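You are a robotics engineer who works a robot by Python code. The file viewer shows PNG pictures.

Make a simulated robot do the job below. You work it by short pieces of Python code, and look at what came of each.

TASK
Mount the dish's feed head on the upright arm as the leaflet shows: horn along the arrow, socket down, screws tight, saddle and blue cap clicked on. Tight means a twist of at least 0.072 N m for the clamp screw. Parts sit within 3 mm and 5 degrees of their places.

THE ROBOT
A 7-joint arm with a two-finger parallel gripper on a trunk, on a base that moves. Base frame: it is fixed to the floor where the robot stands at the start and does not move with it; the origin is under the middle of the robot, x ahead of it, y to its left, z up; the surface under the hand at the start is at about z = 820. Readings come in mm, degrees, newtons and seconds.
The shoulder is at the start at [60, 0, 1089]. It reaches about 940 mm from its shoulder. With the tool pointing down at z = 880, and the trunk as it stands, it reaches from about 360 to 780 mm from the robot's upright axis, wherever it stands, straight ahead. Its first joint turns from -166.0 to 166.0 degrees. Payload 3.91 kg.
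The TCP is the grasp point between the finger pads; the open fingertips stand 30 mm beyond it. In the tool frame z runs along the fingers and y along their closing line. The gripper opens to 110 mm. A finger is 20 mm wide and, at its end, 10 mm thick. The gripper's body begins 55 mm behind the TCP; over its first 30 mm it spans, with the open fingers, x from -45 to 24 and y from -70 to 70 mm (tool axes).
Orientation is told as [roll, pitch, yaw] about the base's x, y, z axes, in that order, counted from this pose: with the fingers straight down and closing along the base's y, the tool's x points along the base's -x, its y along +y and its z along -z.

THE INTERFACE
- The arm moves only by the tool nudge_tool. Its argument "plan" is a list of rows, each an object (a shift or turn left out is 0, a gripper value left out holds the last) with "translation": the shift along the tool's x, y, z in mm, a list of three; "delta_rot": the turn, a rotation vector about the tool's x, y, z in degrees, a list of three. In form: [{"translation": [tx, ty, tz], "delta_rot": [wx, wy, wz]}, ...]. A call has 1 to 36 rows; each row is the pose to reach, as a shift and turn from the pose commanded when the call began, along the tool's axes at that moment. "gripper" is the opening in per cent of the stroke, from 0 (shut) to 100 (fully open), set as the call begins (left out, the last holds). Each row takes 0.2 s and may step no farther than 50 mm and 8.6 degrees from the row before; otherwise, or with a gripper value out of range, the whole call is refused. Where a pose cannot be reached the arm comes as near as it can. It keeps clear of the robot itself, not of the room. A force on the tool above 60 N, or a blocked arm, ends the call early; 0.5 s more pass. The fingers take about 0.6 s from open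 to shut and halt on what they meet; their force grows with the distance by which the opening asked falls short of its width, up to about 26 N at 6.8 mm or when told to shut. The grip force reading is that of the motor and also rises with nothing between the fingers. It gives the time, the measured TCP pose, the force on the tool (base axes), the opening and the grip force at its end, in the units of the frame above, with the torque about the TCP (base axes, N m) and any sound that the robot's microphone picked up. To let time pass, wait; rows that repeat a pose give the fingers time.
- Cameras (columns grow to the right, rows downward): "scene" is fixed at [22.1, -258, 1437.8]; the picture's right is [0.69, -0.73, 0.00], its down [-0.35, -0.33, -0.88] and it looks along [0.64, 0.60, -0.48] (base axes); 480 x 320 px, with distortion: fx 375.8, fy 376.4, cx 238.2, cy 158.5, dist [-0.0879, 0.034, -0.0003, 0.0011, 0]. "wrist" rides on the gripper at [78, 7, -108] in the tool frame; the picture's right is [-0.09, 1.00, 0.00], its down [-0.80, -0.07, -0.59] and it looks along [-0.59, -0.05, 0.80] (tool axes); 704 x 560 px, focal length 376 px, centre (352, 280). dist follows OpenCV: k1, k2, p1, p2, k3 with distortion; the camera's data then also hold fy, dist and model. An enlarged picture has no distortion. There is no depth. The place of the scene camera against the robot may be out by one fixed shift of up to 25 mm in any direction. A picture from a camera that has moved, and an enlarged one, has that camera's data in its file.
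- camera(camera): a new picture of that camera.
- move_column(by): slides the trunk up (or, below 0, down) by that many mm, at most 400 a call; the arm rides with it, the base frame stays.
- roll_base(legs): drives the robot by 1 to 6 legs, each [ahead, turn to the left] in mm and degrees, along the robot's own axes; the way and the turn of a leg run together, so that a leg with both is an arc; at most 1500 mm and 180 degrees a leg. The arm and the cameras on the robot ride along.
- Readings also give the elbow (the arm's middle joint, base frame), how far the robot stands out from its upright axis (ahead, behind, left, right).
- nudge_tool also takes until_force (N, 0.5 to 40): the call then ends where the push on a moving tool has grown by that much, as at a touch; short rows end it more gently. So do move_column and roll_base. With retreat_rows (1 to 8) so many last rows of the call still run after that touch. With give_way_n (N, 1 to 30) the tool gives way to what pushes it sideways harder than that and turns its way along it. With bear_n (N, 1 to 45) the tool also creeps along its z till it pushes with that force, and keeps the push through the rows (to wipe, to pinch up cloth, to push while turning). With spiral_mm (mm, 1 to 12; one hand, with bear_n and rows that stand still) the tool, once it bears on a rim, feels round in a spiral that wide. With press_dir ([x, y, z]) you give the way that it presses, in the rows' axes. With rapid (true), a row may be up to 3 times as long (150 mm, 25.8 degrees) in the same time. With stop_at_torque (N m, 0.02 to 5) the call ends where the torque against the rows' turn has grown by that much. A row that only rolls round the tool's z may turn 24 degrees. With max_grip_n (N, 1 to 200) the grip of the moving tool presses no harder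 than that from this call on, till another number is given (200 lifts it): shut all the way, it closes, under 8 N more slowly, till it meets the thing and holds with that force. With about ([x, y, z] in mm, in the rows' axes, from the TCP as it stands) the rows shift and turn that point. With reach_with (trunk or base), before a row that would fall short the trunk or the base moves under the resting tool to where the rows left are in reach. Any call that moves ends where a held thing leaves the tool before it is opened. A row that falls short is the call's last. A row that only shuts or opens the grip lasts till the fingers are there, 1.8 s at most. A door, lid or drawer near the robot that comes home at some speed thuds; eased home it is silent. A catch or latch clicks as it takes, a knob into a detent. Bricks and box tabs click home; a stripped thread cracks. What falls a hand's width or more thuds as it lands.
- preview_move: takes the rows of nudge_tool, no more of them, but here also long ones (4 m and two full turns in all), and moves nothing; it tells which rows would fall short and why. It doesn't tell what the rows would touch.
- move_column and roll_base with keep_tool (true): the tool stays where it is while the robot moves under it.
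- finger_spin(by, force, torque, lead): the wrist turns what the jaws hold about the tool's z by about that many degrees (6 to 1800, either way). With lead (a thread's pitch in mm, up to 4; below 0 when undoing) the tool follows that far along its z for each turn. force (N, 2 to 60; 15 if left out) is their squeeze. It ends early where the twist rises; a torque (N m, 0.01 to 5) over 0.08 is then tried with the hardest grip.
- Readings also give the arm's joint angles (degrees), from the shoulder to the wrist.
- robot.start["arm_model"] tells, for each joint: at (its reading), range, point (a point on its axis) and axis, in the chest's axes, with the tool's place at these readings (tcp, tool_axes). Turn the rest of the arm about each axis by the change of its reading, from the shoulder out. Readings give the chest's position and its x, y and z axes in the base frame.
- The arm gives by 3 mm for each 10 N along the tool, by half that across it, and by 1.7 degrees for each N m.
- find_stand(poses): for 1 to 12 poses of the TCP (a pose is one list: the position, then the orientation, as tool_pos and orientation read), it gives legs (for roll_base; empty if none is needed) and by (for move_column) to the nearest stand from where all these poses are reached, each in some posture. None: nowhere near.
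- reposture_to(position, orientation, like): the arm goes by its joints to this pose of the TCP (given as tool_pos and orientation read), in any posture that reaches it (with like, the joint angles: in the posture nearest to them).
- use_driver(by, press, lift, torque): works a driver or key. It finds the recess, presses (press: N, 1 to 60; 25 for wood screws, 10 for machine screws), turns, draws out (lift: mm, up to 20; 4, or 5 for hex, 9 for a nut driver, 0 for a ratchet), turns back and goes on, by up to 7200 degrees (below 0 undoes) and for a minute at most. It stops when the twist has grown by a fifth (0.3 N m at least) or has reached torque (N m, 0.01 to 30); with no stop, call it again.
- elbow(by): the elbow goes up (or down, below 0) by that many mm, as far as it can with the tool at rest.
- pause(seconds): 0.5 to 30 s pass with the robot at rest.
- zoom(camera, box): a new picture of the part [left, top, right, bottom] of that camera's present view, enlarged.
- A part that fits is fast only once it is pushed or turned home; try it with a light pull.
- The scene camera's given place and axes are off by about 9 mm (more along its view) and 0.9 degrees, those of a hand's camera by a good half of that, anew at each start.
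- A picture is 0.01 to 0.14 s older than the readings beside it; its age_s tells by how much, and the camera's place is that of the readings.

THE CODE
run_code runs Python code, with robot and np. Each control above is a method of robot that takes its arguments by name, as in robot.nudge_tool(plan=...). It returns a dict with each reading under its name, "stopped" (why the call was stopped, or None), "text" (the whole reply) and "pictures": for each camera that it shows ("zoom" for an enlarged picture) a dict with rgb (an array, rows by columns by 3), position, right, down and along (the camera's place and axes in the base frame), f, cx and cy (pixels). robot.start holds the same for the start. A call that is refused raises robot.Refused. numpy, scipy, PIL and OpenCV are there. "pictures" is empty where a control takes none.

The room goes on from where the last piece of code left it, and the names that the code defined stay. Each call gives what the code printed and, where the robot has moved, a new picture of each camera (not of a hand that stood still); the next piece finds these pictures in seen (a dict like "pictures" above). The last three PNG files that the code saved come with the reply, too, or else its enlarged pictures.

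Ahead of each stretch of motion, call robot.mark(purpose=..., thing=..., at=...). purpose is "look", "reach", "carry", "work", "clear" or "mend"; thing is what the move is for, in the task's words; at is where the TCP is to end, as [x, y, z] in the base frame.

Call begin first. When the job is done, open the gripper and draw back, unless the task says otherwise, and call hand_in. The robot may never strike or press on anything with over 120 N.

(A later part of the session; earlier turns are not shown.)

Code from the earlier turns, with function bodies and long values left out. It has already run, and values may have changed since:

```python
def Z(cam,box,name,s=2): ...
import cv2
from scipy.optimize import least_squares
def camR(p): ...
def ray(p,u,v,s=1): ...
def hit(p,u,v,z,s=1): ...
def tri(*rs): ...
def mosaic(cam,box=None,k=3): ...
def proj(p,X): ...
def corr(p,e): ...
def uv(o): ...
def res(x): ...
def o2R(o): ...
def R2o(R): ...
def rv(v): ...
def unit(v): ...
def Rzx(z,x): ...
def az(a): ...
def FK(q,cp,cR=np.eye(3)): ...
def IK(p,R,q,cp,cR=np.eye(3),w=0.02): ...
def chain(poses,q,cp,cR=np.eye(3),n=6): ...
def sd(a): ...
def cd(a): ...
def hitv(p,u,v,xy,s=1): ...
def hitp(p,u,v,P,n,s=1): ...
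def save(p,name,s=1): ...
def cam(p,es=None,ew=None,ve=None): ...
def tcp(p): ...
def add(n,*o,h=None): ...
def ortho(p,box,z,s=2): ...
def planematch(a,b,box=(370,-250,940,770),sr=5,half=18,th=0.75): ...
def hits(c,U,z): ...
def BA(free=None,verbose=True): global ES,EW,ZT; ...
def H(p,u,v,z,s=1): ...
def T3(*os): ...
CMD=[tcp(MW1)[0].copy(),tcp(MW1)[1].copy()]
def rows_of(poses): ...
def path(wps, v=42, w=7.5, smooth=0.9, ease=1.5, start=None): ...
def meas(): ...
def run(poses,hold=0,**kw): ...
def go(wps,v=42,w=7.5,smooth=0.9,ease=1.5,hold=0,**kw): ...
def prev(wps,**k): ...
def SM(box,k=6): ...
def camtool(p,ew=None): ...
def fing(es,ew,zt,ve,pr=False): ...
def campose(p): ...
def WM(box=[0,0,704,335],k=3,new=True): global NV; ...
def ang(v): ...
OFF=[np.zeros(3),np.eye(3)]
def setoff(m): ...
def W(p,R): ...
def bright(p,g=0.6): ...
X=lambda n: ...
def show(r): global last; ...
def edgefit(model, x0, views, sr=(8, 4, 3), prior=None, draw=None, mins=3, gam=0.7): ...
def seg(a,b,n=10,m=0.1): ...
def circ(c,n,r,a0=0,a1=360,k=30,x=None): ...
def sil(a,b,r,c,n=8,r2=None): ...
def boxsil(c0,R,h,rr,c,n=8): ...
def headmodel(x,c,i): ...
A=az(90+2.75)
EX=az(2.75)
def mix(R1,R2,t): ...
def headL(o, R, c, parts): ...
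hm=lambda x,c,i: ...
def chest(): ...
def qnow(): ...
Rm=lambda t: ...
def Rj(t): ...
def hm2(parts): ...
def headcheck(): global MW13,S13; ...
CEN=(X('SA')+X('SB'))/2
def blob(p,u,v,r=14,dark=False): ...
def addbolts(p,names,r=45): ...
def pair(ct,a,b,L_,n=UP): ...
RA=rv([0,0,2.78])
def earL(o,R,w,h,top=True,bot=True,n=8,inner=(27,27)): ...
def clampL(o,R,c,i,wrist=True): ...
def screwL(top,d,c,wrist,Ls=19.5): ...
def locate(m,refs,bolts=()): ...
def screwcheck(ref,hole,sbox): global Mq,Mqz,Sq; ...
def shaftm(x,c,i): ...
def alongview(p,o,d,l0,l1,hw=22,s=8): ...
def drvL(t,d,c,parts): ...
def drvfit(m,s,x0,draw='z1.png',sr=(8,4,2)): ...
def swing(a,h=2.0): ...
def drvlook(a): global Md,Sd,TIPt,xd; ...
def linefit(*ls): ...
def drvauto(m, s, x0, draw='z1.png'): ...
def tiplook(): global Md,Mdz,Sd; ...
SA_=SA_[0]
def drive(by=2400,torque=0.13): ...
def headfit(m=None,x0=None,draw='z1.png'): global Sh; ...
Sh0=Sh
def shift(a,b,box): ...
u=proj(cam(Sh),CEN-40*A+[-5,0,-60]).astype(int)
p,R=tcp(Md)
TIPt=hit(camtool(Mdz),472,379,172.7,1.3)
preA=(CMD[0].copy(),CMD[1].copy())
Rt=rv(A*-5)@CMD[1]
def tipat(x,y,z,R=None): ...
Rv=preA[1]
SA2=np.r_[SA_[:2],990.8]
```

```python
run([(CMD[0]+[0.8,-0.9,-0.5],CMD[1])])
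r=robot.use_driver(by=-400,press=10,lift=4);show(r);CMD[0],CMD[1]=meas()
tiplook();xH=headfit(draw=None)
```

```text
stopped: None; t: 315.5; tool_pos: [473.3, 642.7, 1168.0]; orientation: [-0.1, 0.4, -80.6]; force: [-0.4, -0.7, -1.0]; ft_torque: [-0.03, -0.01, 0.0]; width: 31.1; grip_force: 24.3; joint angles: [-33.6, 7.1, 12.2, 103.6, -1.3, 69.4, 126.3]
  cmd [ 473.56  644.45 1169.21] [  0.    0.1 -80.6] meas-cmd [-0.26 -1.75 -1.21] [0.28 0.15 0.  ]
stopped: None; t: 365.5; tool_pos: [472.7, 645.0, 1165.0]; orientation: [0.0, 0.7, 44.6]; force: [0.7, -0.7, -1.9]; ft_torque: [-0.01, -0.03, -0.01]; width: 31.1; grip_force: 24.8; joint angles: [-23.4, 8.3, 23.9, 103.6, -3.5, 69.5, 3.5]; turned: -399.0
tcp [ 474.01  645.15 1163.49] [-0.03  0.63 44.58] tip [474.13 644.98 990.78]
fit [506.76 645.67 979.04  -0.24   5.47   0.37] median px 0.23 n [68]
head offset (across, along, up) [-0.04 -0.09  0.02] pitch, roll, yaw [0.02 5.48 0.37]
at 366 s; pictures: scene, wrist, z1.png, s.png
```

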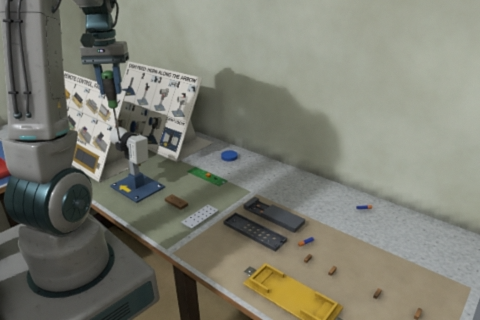

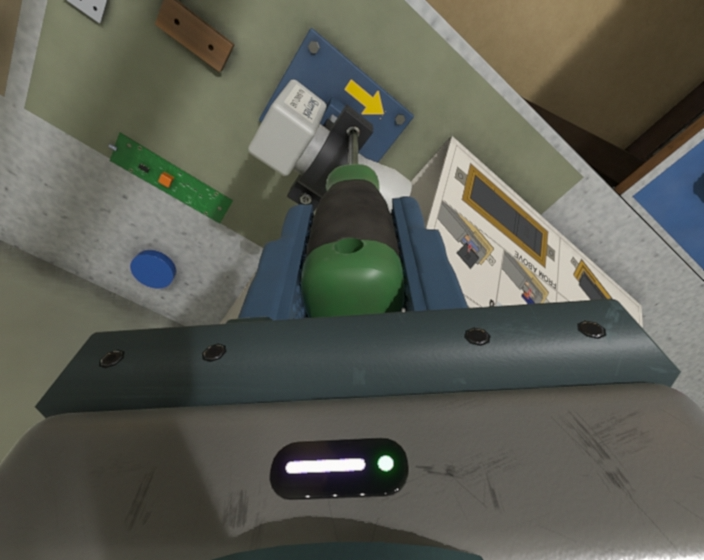

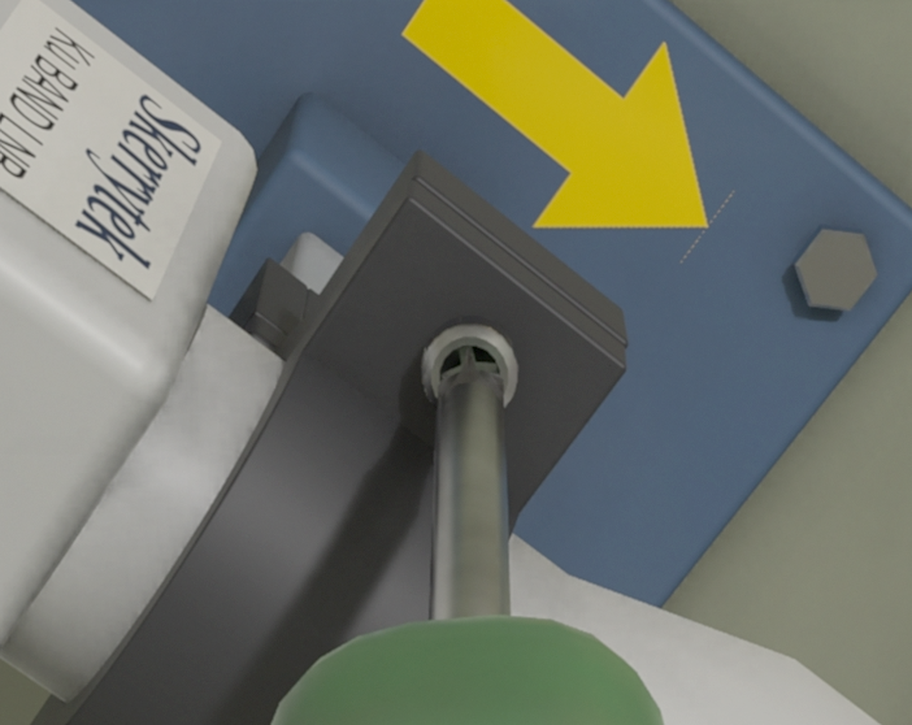

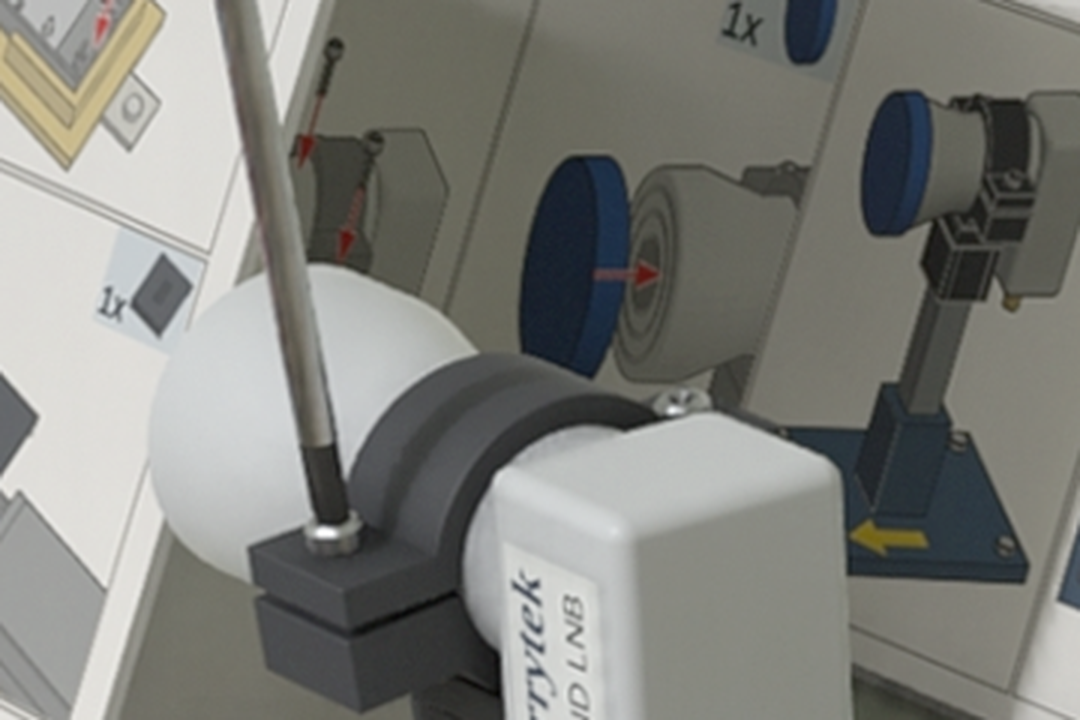

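```python
p,R=tcp(Md);OFF[0]=p-CMD[0]
Rv=o2R([0,0,92.8]);Rt=rv(A*-5)@Rv
robot.mark(purpose='mend',thing='feed head, to set its socket straight down',at=[float(v) for v in tipat(-23.5,-31,927)[0]])
go([(CMD[0]+[0,0,12],None),tipat(-38,-31,1000,mix(CMD[1],Rt,.45)),tipat(-37,-31,945),tipat(-33,-31,927)],v=14,smooth=.45)
run([tipat(x,-31,927) for x in np.arange(-31.5,-23.9,1.0)],hold=2,until_force=4)
xH=headfit(draw=None);save(bright(Sh,.7),'z1.png',2)
```

```text
stopped: None; t: 368.2; tool_pos: [457.9, 609.5, 1098.3]; orientation: [-5.1, -0.2, 92.6]; force: [-0.8, -0.1, -1.1]; ft_torque: [0.0, -0.01, 0.01]; width: 31.1; grip_force: 24.9; joint angles: [-20.5, 4.5, 25.1, 119.7, -6.5, 52.7, -43.6]
  cmd [ 458.96  610.48 1100.54] [-5.   0.  92.8] meas-cmd [-1.06 -0.98 -2.24] [ 0.21 -0.09 -0.2 ]
stopped: None; t: 370.4; tool_pos: [467.4, 611.3, 1098.9]; orientation: [-3.8, 0.0, 92.3]; force: [-3.1, -0.9, -2.0]; mean force: [-3.74, -0.75, -2.16]; ft_torque: [-0.12, 0.63, 0.0]; width: 31.1; grip_force: 24.5; joint angles: [-20.1, 6.1, 24.7, 117.7, -6.3, 54.1, -44.5]
  cmd [ 467.45  610.89 1100.54] [-5.   0.  92.8] meas-cmd [-0.05  0.41 -1.64] [-0.05  1.2  -0.5 ]
fit [506.82 645.52 979.12  -0.24   4.78   0.44] median px 0.27 n [61]
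head offset (across, along, up) [ 0.02 -0.25  0.1 ] pitch, roll, yaw [-0.01  4.78  0.44]
at 370 s; pictures: scene, wrist, z1.png
```

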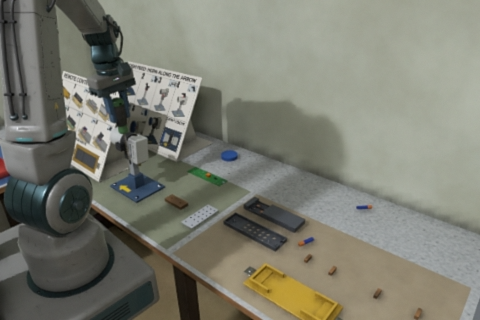

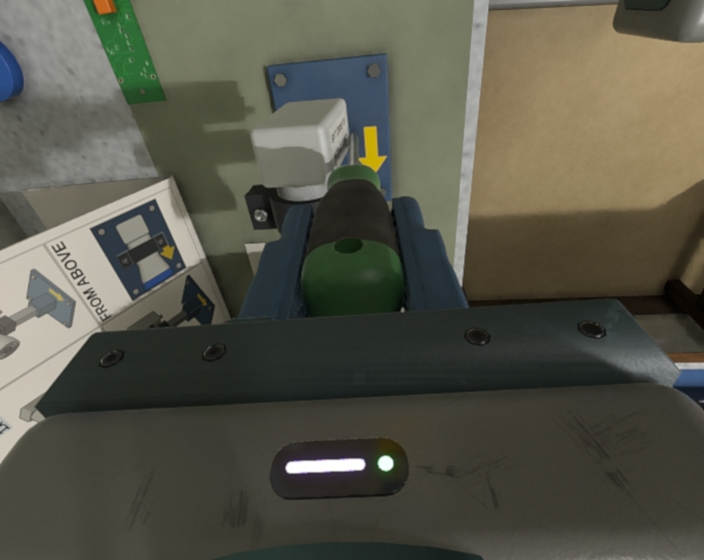

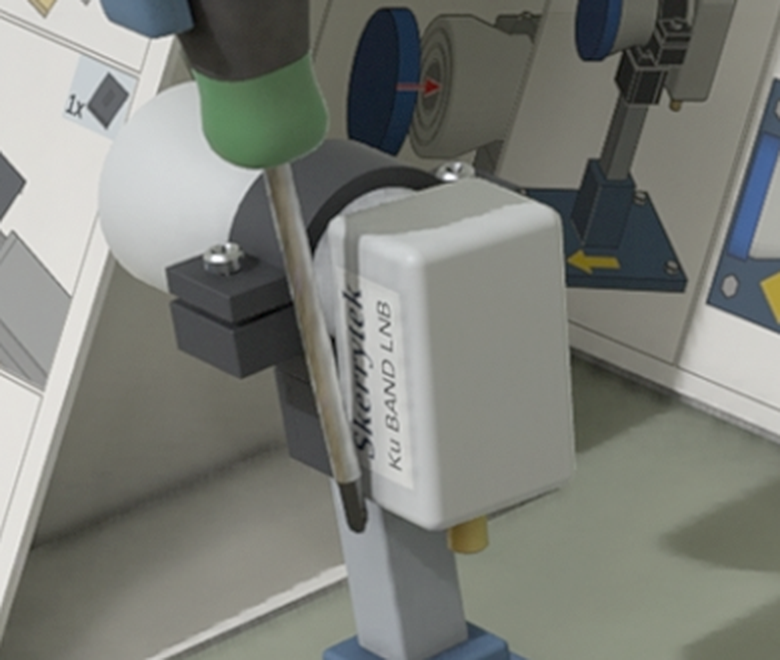

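```python
run([tipat(-24+0.08*d,-31,927-d) for d in np.arange(1,6.1,1.0)],hold=2,until_force=6)
xH=headfit(draw=None);save(bright(Sh,.7),'z1.png',2)
```

```text
stopped: None; t: 372.2; tool_pos: [467.5, 611.4, 1093.0]; orientation: [-4.3, 0.0, 92.4]; force: [-2.8, 0.7, -1.3]; mean force: [-2.57, -0.36, -0.21]; ft_torque: [0.0, 0.44, -0.01]; width: 31.1; grip_force: 24.9; joint angles: [-20.0, 6.2, 24.7, 118.5, -6.6, 52.8, -44.4]
  cmd [ 468.43  610.94 1094.54] [-5.   0.  92.8] meas-cmd [-0.93  0.46 -1.54] [-0.03  0.7  -0.4 ]
fit [506.87 645.45 979.04  -0.25   3.58   0.54] median px 0.27 n [62]
head offset (across, along, up) [ 0.06 -0.31  0.02] pitch, roll, yaw [-0.08  3.59  0.54]
at 372 s; pictures: scene, wrist, z1.png
```

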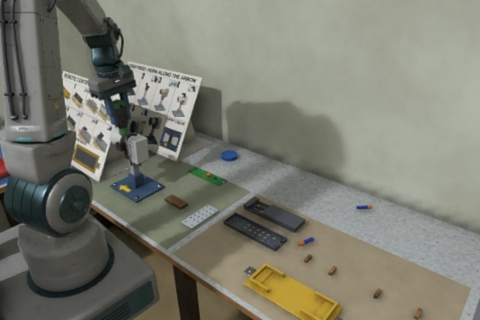

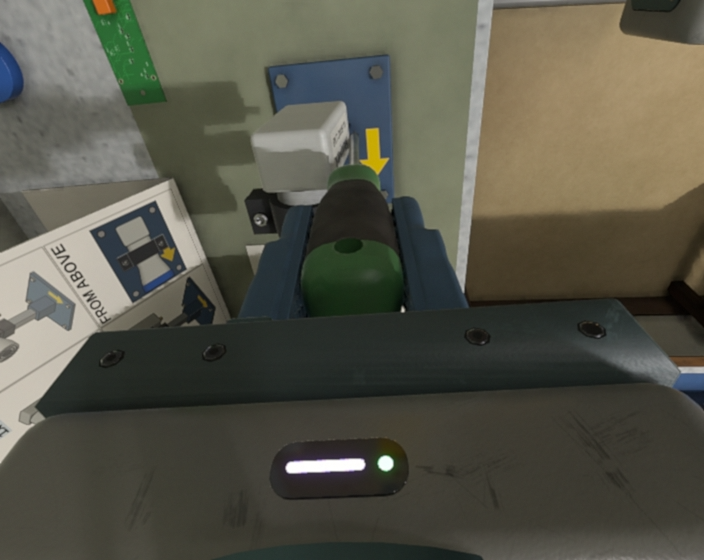

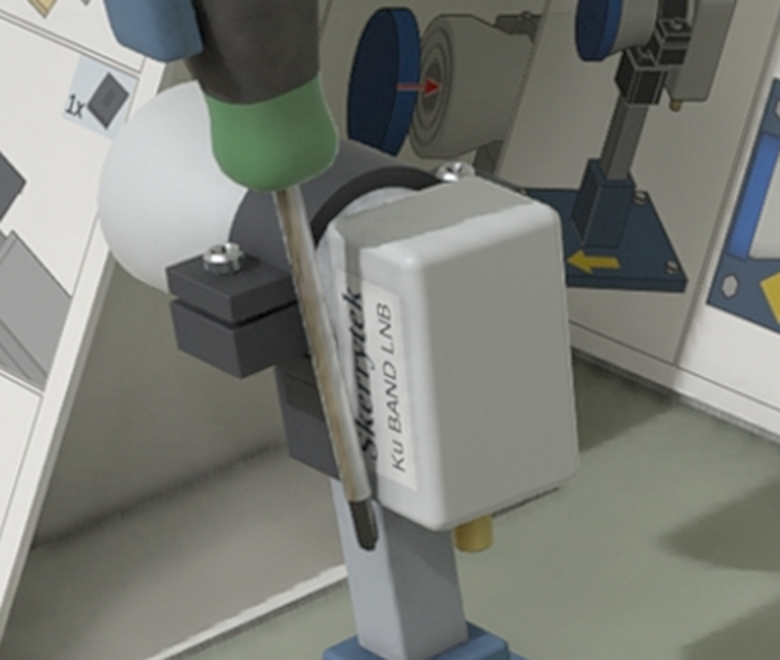

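```python
run([tipat(-23.5+0.75*d,-31,921-0.8*d) for d in np.arange(1,5.1,1.0)],hold=2,until_force=4)
xH=headfit(draw=None);save(bright(Sh,.7),'z1.png',2)
```

```text
stopped: None; t: 373.8; tool_pos: [470.8, 611.3, 1088.2]; orientation: [-3.8, -0.2, 92.4]; force: [-4.3, -0.4, -0.8]; mean force: [-3.9, -0.45, -0.18]; ft_torque: [-0.07, 0.61, 0.02]; width: 31.1; grip_force: 25.0; joint angles: [-19.9, 7.2, 24.6, 118.2, -6.8, 52.6, -44.5]
  cmd [ 472.2   611.12 1090.54] [-5.   0.  92.8] meas-cmd [-1.4   0.18 -2.34] [ 0.15  1.21 -0.4 ]
fit [506.94 645.31 979.05  -0.25   2.19   0.71] median px 0.27 n [61]
head offset (across, along, up) [ 0.13 -0.46  0.04] pitch, roll, yaw [-0.14  2.2   0.71]
at 374 s; pictures: scene, wrist, z1.png
```

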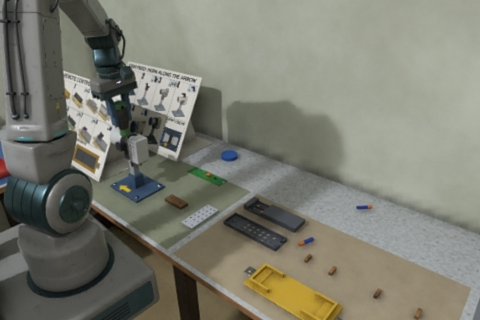

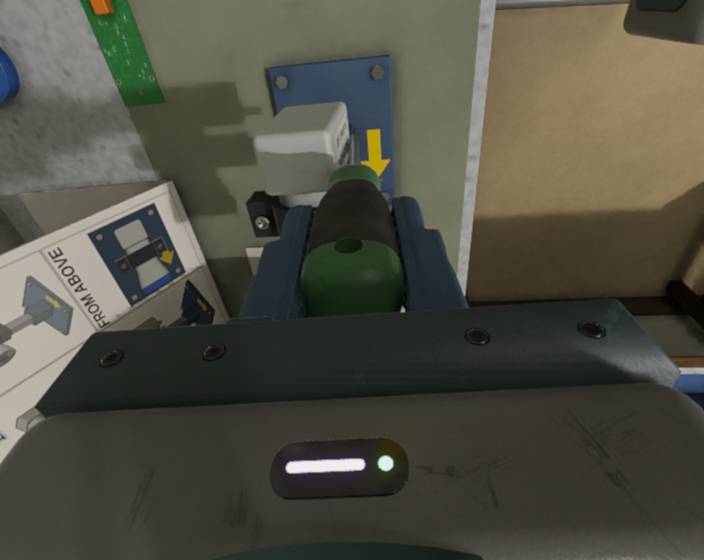

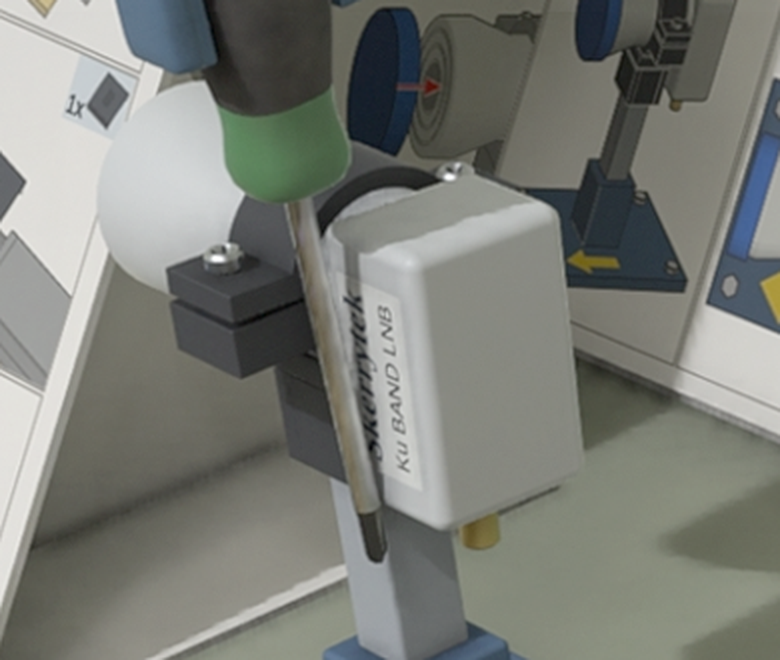

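```python
run([tipat(-19.75+0.45*d,-31,917-0.75*d) for d in np.arange(1,8.1,1.0)],hold=3,until_force=3)
xH=headfit(draw=None);save(bright(Sh,.7),'z1.png',2)
```

```text
stopped: None; t: 376.2; tool_pos: [476.4, 611.5, 1082.6]; orientation: [-3.9, -0.3, 92.5]; force: [-3.3, 0.0, -0.4]; mean force: [-4.05, -0.56, -0.11]; ft_torque: [0.02, 0.58, 0.01]; width: 31.1; grip_force: 25.0; joint angles: [-19.9, 8.1, 24.4, 118.2, -7.4, 51.6, -44.3]
  cmd [ 475.79  611.29 1084.54] [-5.   0.  92.8] meas-cmd [ 0.61  0.21 -1.94] [ 0.25  1.11 -0.3 ]
fit [506.81 645.37 979.12  -0.03  -2.72   0.73] median px 0.29 n [62]
head offset (across, along, up) [-0.  -0.4  0.1] pitch, roll, yaw [-0.17 -2.71  0.73]
at 376 s; pictures: scene, wrist, z1.png
```

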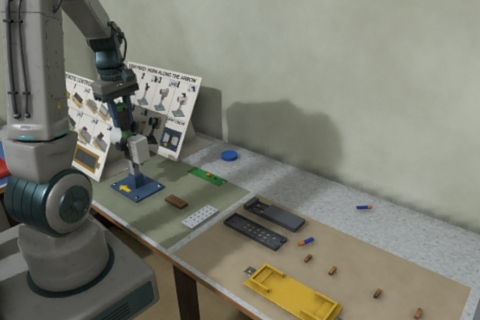

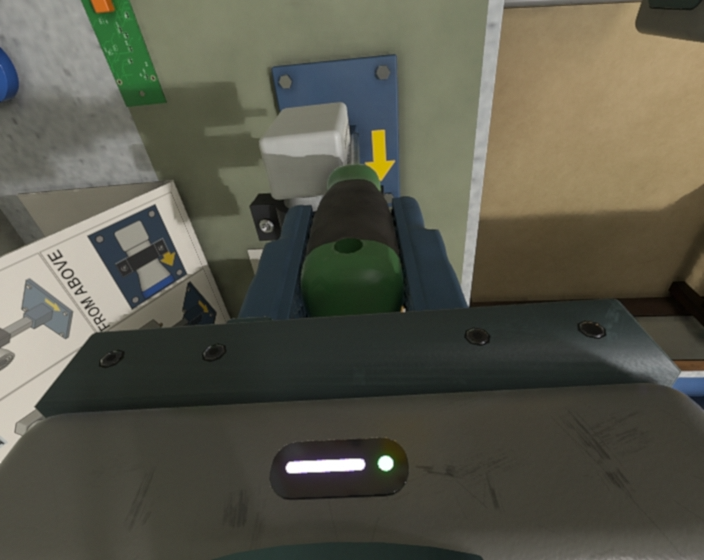

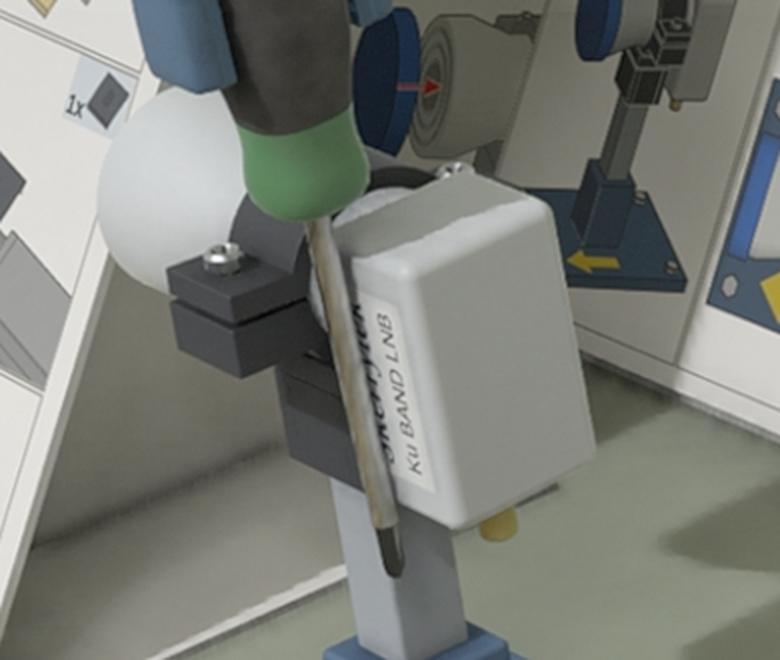

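```python
Rv=o2R([0,0,110])
robot.mark(purpose='carry',thing='screwdriver to the near clamp screw',at=[474,645,1170])
SA2=np.r_[SA_[:2],991.6]
go([tipat(-29,-31,912),tipat(-37,-31,945),tipat(-38,-31,1004,Rv),W(SA2+[0,0,15]-Rv@TIPt,Rv),W(SA2+[0,0,6]-Rv@TIPt,Rv)],v=14,smooth=.45,hold=1)
tiplook();xH=headfit(Md,draw=None)
```

```text
stopped: None; t: 379.1; tool_pos: [473.1, 640.6, 1169.3]; orientation: [-0.2, 0.1, 109.7]; force: [-0.7, 0.9, -1.8]; ft_torque: [0.04, 0.02, 0.0]; width: 31.1; grip_force: 24.9; joint angles: [-20.8, 7.2, 26.2, 103.8, -3.5, 69.5, -62.1]
  cmd [ 473.33  642.4  1171.81] [  0.   0. 110.] meas-cmd [-0.23 -1.8  -2.51] [-0.03 -0.22 -0.3 ]
tcp [ 473.42  641.46 1171.93] [ -0.37   0.01 109.73] tip [473.96 643.6  999.24]
fit [507.11 645.65 978.88  -0.09  -2.92   0.49] median px 0.45 n [66, 57]
head offset (across, along, up) [ 0.32 -0.13 -0.13] pitch, roll, yaw [-0.23 -2.91  0.49]
at 379 s; pictures: scene, wrist, z1.png, s.png
```

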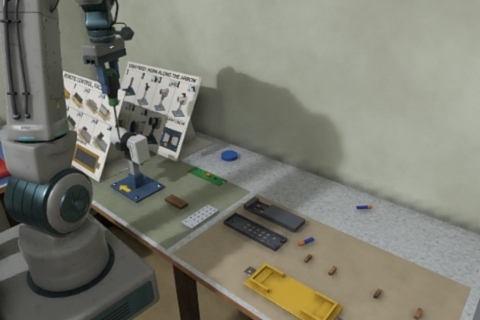

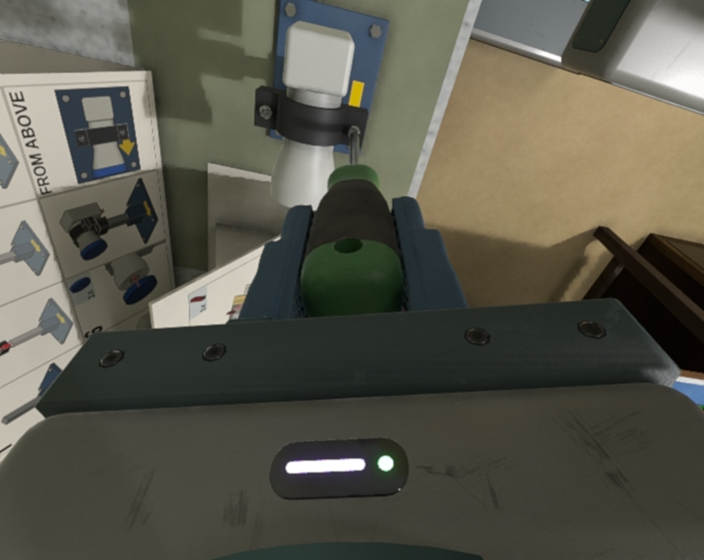

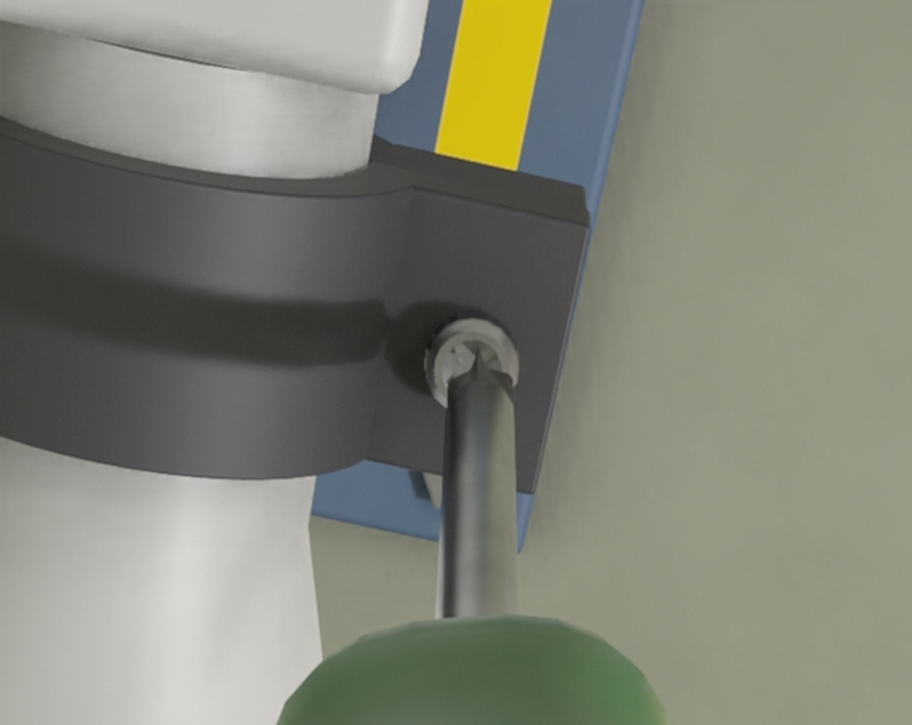

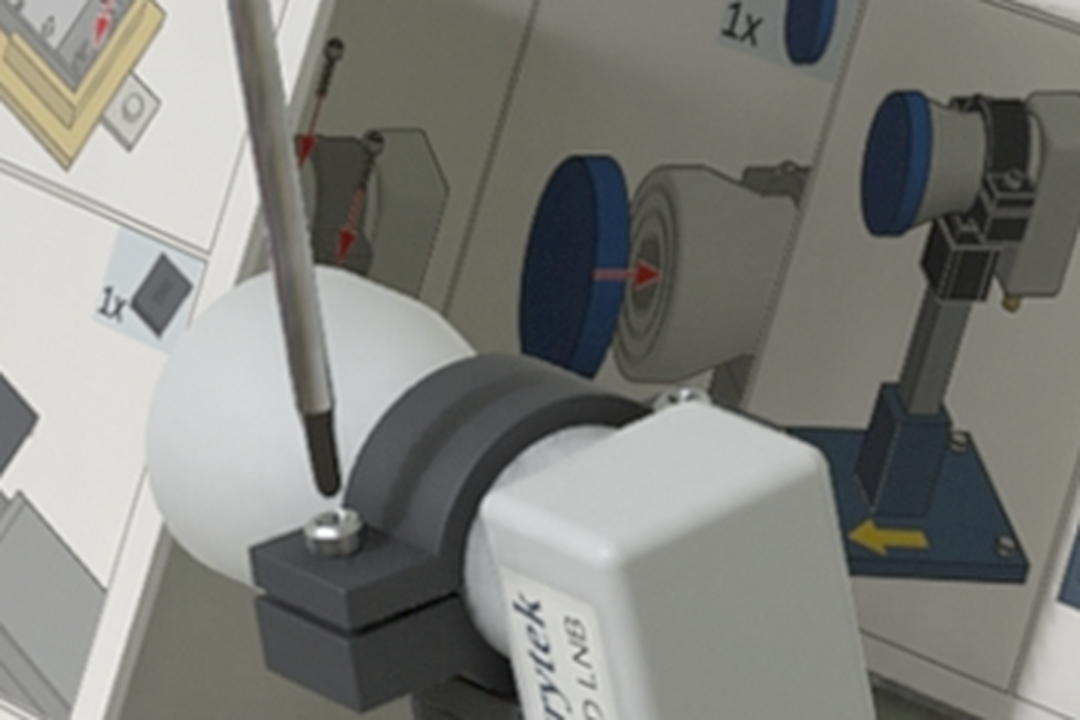

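```python
print(T3((Mdz,472,368,1.3),(Sd,334,518,3)),T3((Mdz,480,378,1.3),(Sd,330,496,3)))
robot.mark(purpose='work',thing='near clamp screw',at=[475,644.5,1160])
r=drive(by=650);tiplook();xH=headfit(Md,draw=None)
```

```text
(array([473.92, 644.36, 992.18]), [0.17, 0.17]) (array([473.4 , 643.84, 996.36]), [0.4, 0.4])
stopped: None; t: 422.2; tool_pos: [471.4, 645.5, 1161.6]; orientation: [0.0, 0.2, -69.0]; force: [-0.1, -0.3, -0.7]; ft_torque: [0.0, -0.03, 0.0]; width: 31.1; grip_force: 24.4; joint angles: [-35.1, 7.4, 10.7, 104.4, -1.2, 68.4, 115.0]; turned: 647.0
tcp [ 473.96  645.99 1161.75] [ -0.18   0.17 -69.23] tip [473.82 644.51 989.05]
fit [506.75 645.81 978.75  -0.05  -4.52  -0.29] median px 0.32 n [64, 38]
head offset (across, along, up) [-0.04  0.05 -0.27] pitch, roll, yaw [-0.27 -4.51 -0.29]
at 427 s; pictures: scene, wrist, z1.png, s.png
```

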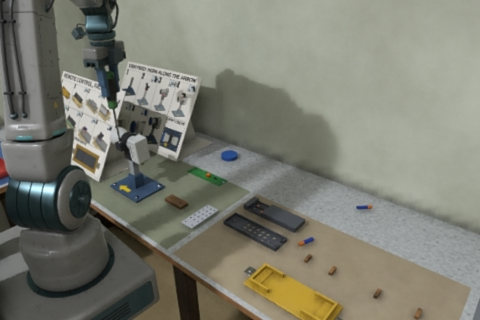

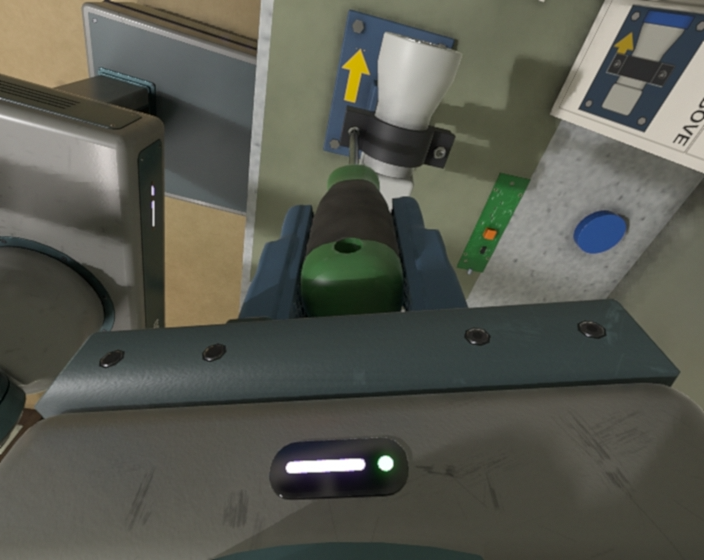

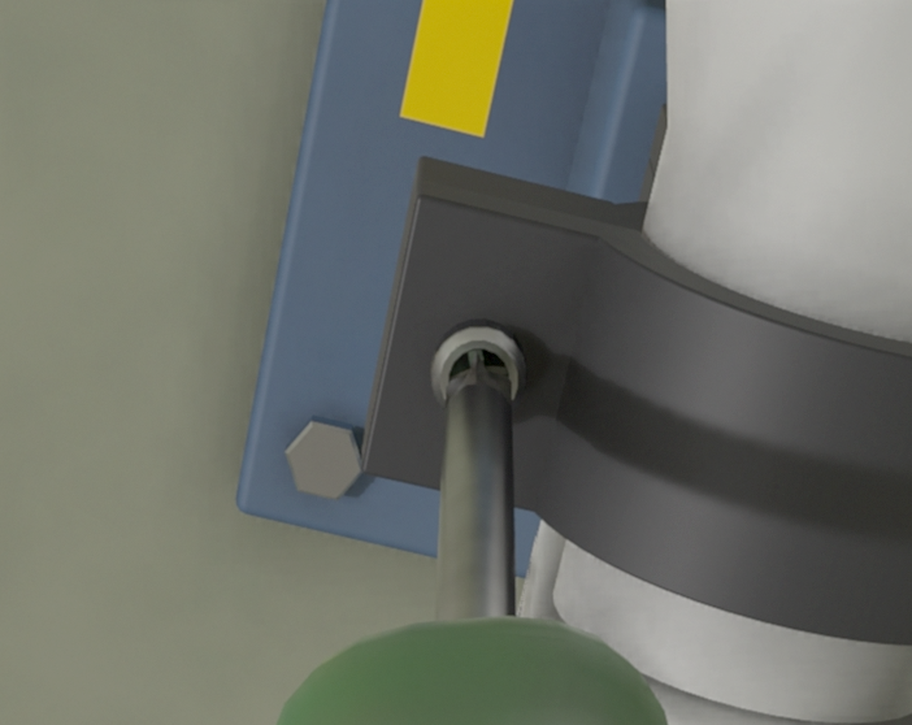

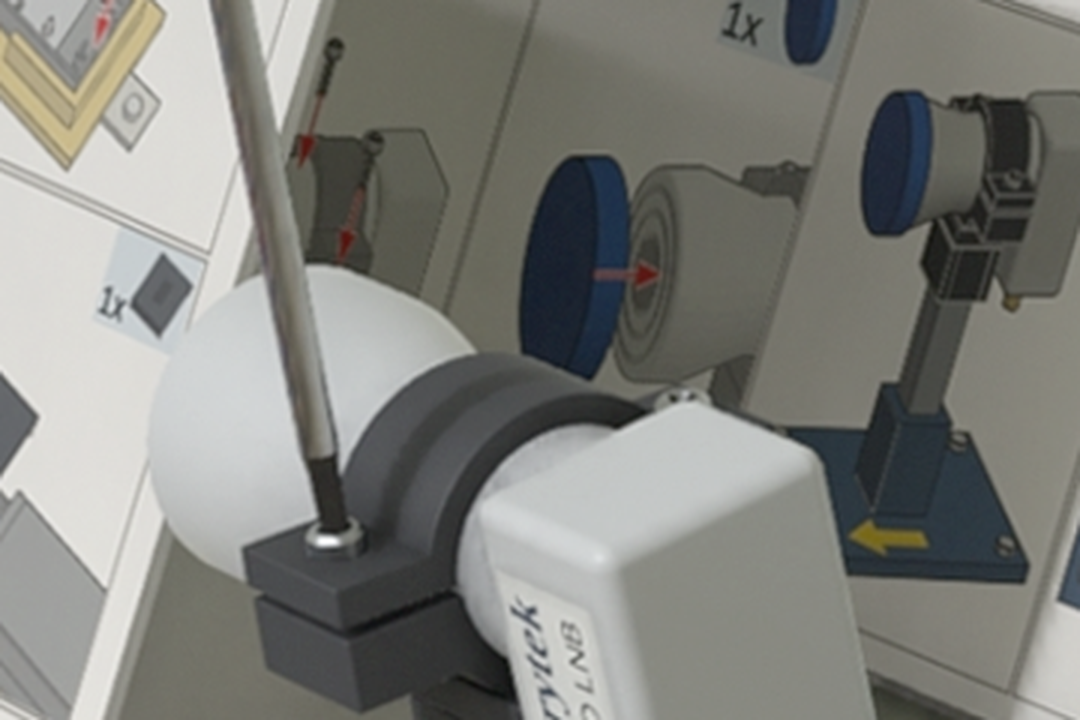

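```python
zc=WM([335,90,465,183],6,new=False);save(bright(zc,.55),'z1.png',1.8)
Sc=SM([108,126,148,156]);save(bright(Sc,.6),'s.png',5)
```

```text
at 430 s; pictures: z1.png, s.png
```

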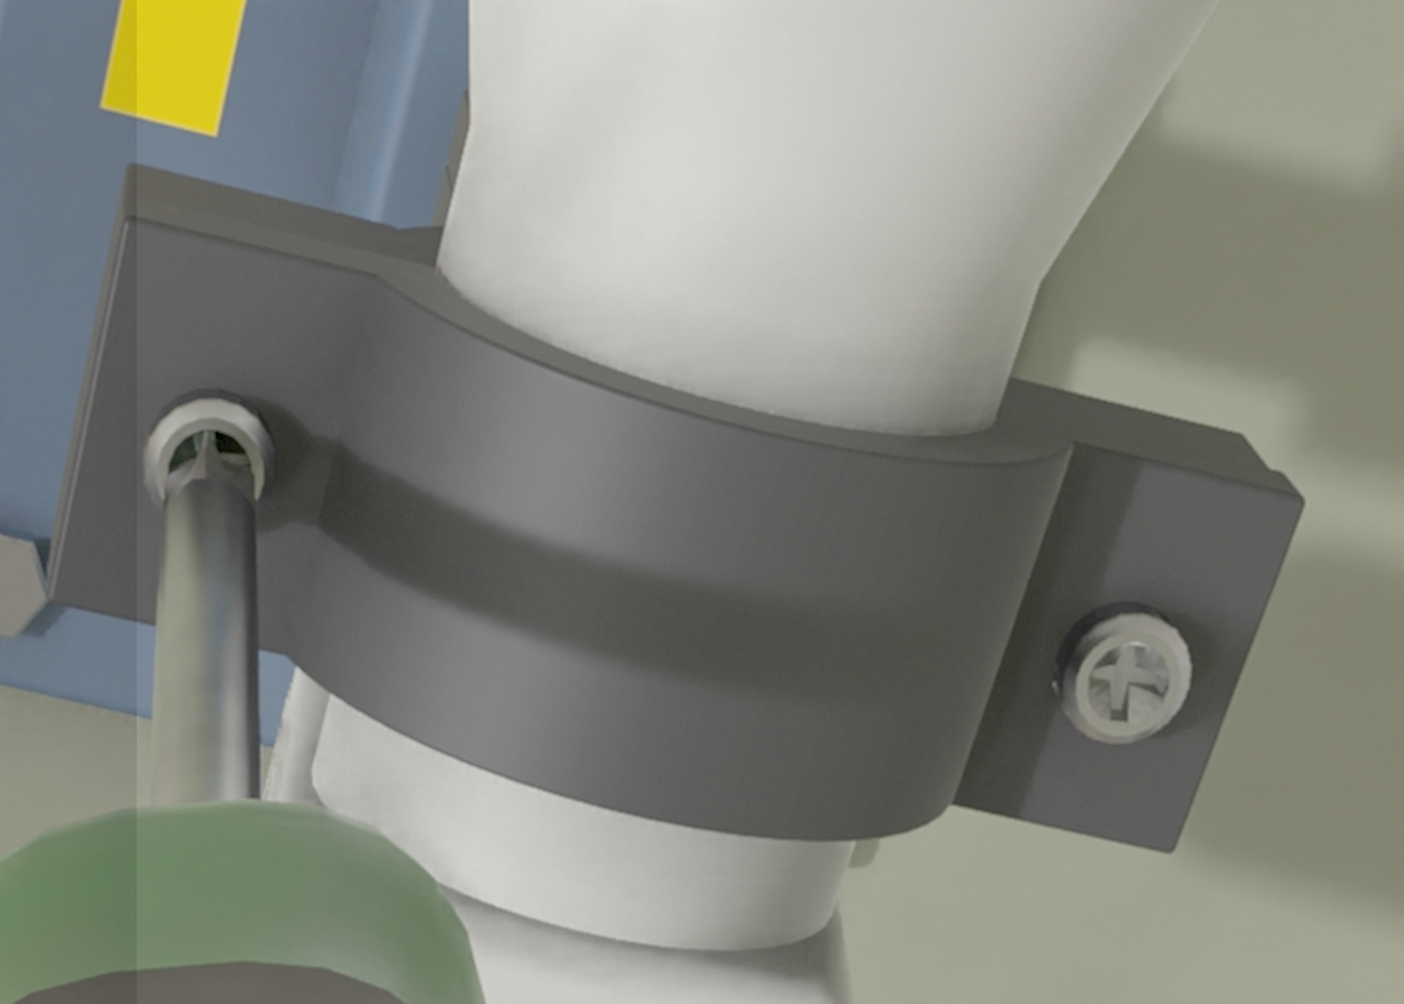

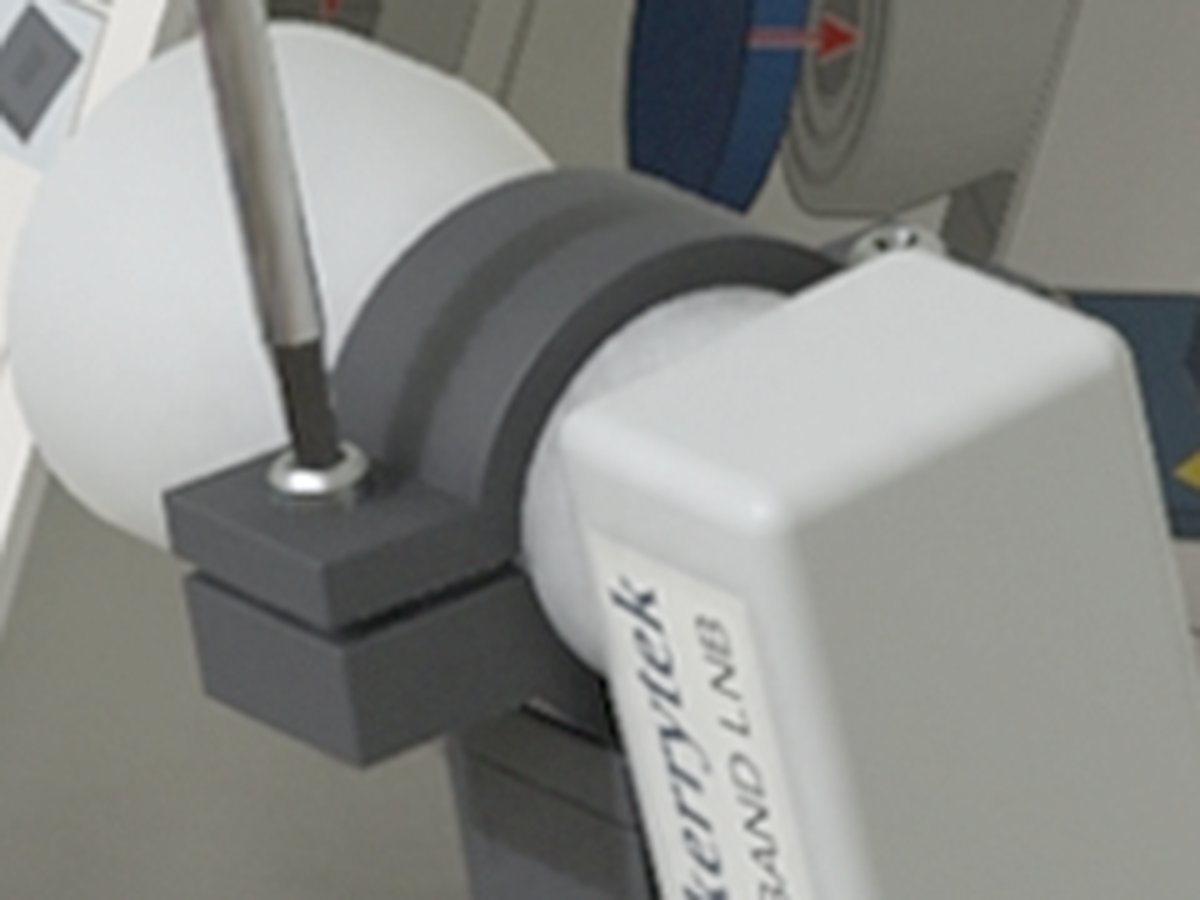

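```python
def clampfit(zc,Sc,x0=None,draw='z2.png'):
    def mod(x,c,i):
        R=RA@rv(x[3:]);o=CEN+RA@x[:3];T=lambda *v:o+R@np.array(v,float)
        if i==0: return [seg(T(42,-13,0),T(42,13,0)),seg(T(27,-13,0),T(42,-13,0)),seg(T(-42,-13,0),T(-35,-13,0),5),seg(T(-42,-13,0),T(-42,13,0)),seg(T(27,13,0),T(42,13,0)),seg(T(-42,13,0),T(-27,13,0)),circ(T(0,-13,-7),R[:,1],25.8,-50,50,14,R[:,2])]
        return [seg(T(-42,13,0),T(-32,13,0),6),seg(T(-42,13,0),T(-42,13,-6),4),seg(T(-42,13,-6),T(-42,-13,-6)),seg(T(-42,-13,-6),T(-22,-13,-6)),circ(T(0,13,-7),R[:,1],25.8,-55,0,10,R[:,2]),circ(T(0,-13,-7),R[:,1],20.2,-75,10,12,R[:,2])]
    return edgefit(mod,np.array([0,0.5,7.5,0,2,-1.]) if x0 is None else x0,[zc,Sc],sr=(6,3,2),prior=[2,2,2,2,3,3],draw=draw,mins=1.5)
xC=clampfit(zc,Sc)
xH=headfit(Md,draw='z1.png')
```

```text
fit [ 0.21  0.82  7.57 -0.25  0.09 -1.01] median px 0.3 n [29, 52]
fit [506.83 645.69 978.74   0.07  -4.35  -0.19] median px 0.39 n [64, 37]
head offset (across, along, up) [ 0.03 -0.07 -0.28] pitch, roll, yaw [-0.14 -4.35 -0.19]
at 433 s; pictures: z2.png, z1.png
```

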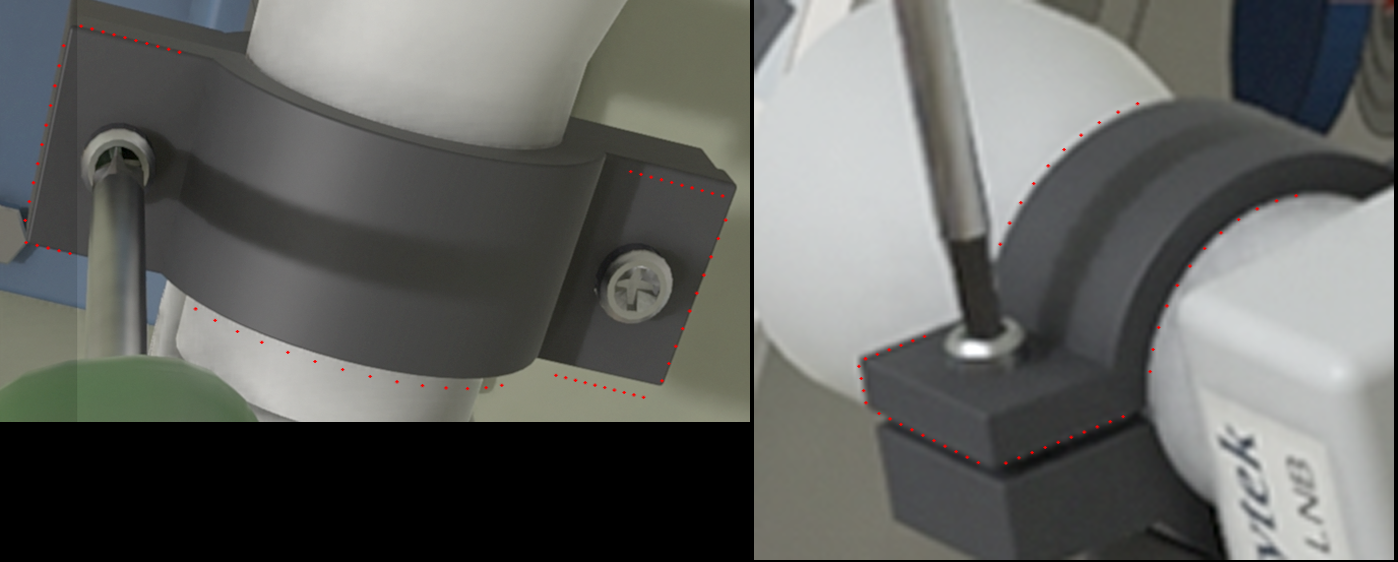

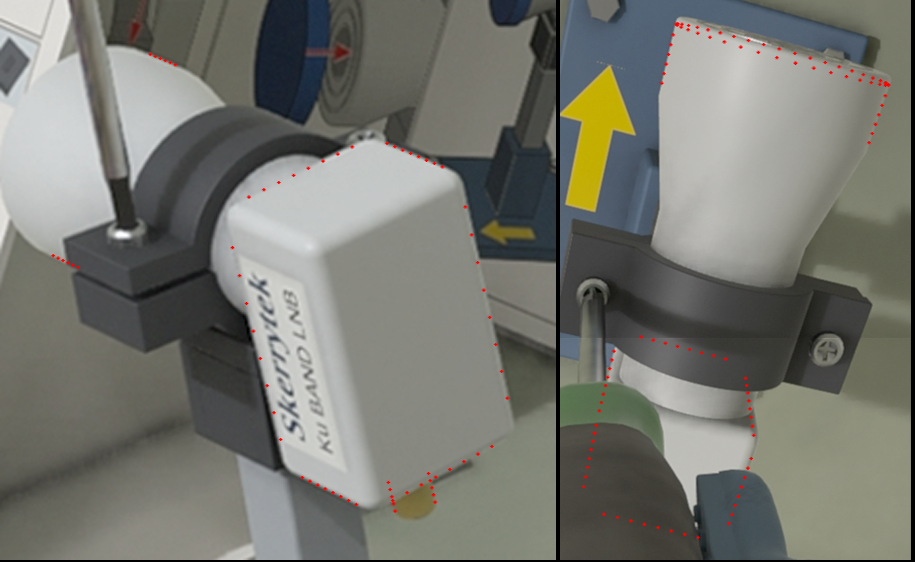

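```python
def cornerfit(obs_,x0):
    def f(x):
        R=RA@rv(x[3:]);o=CEN+RA@x[:3]
        return np.r_[np.concatenate([proj(cam(p_),o+R@np.array(P,float))-uv((p_,u,v,s)) for p_,u,v,s,P in obs_]),x[3]/1.0]
    s=least_squares(f,x0);print(s.x,np.abs(s.fun).max());return s.x
x=cornerfit([(zc,1305,501,1.8,(42,13,0)),(zc,1173,853,1.8,(42,-13,0)),(zc,130,217,1.8,(-42,13,0)),(zc,54,596,1.8,(-42,-13,0)),(Sc,163,494,5,(-42,13,0)),(Sc,323,564,5,(-42,-13,0)),(Sc,1062,294,5,(42,-13,0))],np.array([0,1,7.5,0,0,0.]))
xC=clampfit(zc,Sc,x)
print('B head',RA.T@(T3((zc,1128,683,1.8),(Sc,899,240,5))[0]-CEN),'A head',RA.T@(T3((zc,211,470,1.8),(Sc,318,459,5))[0]-CEN))
print('saddle corners',RA.T@(H(zc,1241,433,CEN[2]-13,1.8)-CEN),RA.T@(H(zc,129,162,CEN[2]-13,1.8)-CEN))
```

```text
[ 1.05  1.43  6.44  0.68  1.66 -0.22] 2.202936277952915
fit [ 1.    1.49  6.64 -0.74  1.63 -0.03] median px 0.33 n [64, 52]
B head [33.76  0.92 11.12] A head [-32.35   0.94  12.17]
saddle corners [ 42.27  13.77 -13.  ] [-41.17  13.54 -13.  ]
at 433 s; pictures: z2.png
```

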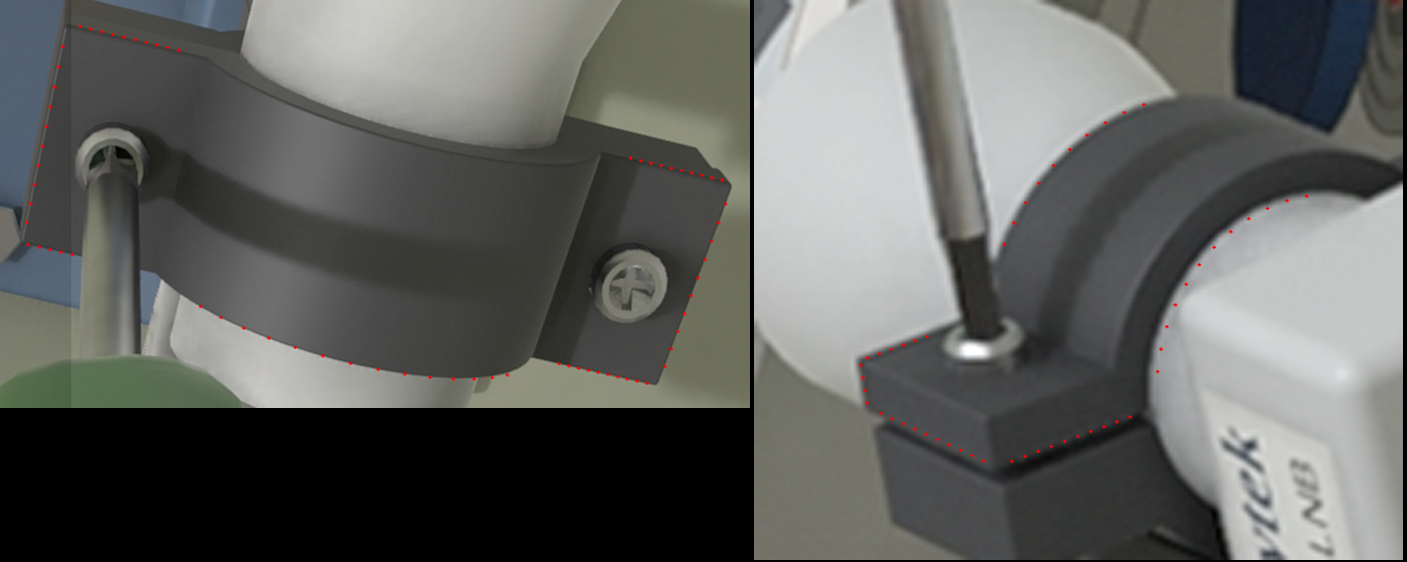

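```python
p,R=tcp(Md);p=p-[0.6,0.7,0];TIPt=hit(camtool(Mdz),479,379,172.7,1.3);print(TIPt);OFF[0]=p-CMD[0]
Rv=o2R([0,0,-87.2]);Rt=rv(A*5)@Rv
robot.mark(purpose='mend',thing='feed head, to set its socket straight down',at=[float(v) for v in tipat(21,-31,920)[0]])
go([(CMD[0]+[0,0,28],None),tipat(38,-31,1017,mix(CMD[1],Rt,.7)),tipat(37,-31,945),tipat(33,-31,927)],v=16,smooth=.45)
run([tipat(x,-31,927) for x in np.arange(31.5,25,-1.0)]+[tipat(25.5-0.6*d,-31,927-d) for d in np.arange(1,6.1)],hold=2,until_force=5.5)
xH=headfit(draw=None);save(bright(Sh,.7),'z1.png',2)
```

```text
[ -1.92   0.56 172.7 ]
stopped: None; t: 436.1; tool_pos: [555.1, 618.9, 1098.5]; orientation: [-5.2, 0.3, -87.2]; force: [-1.0, -0.1, -0.1]; ft_torque: [-0.02, 0.01, 0.0]; width: 31.1; grip_force: 24.5; joint angles: [-30.4, 19.2, 5.0, 99.0, 1.3, 66.1, 121.5]
  cmd [ 553.67  619.2  1098.94] [ -5.    0.  -87.2] meas-cmd [ 1.43 -0.3  -0.44] [0.29 0.21 0.  ]
stopped: None; t: 439.3; tool_pos: [546.0, 616.7, 1093.1]; orientation: [-4.2, 0.3, -87.3]; force: [3.8, 0.5, -1.1]; mean force: [4.18, 0.43, -0.91]; ft_torque: [0.03, -0.76, -0.02]; width: 31.1; grip_force: 24.6; joint angles: [-30.8, 17.9, 5.0, 101.8, 1.1, 63.7, 122.0]
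  cmd [ 542.58  618.66 1092.94] [ -5.    0.  -87.2] meas-cmd [ 3.42 -1.96  0.16] [ 0.33 -0.78 -0.1 ]
fit [506.59 645.31 979.     0.39  -3.52   0.56] median px 0.3 n [63]
head offset (across, along, up) [-0.22 -0.44 -0.02] pitch, roll, yaw [ 0.22 -3.54  0.56]
at 440 s; pictures: scene, wrist, z1.png
```

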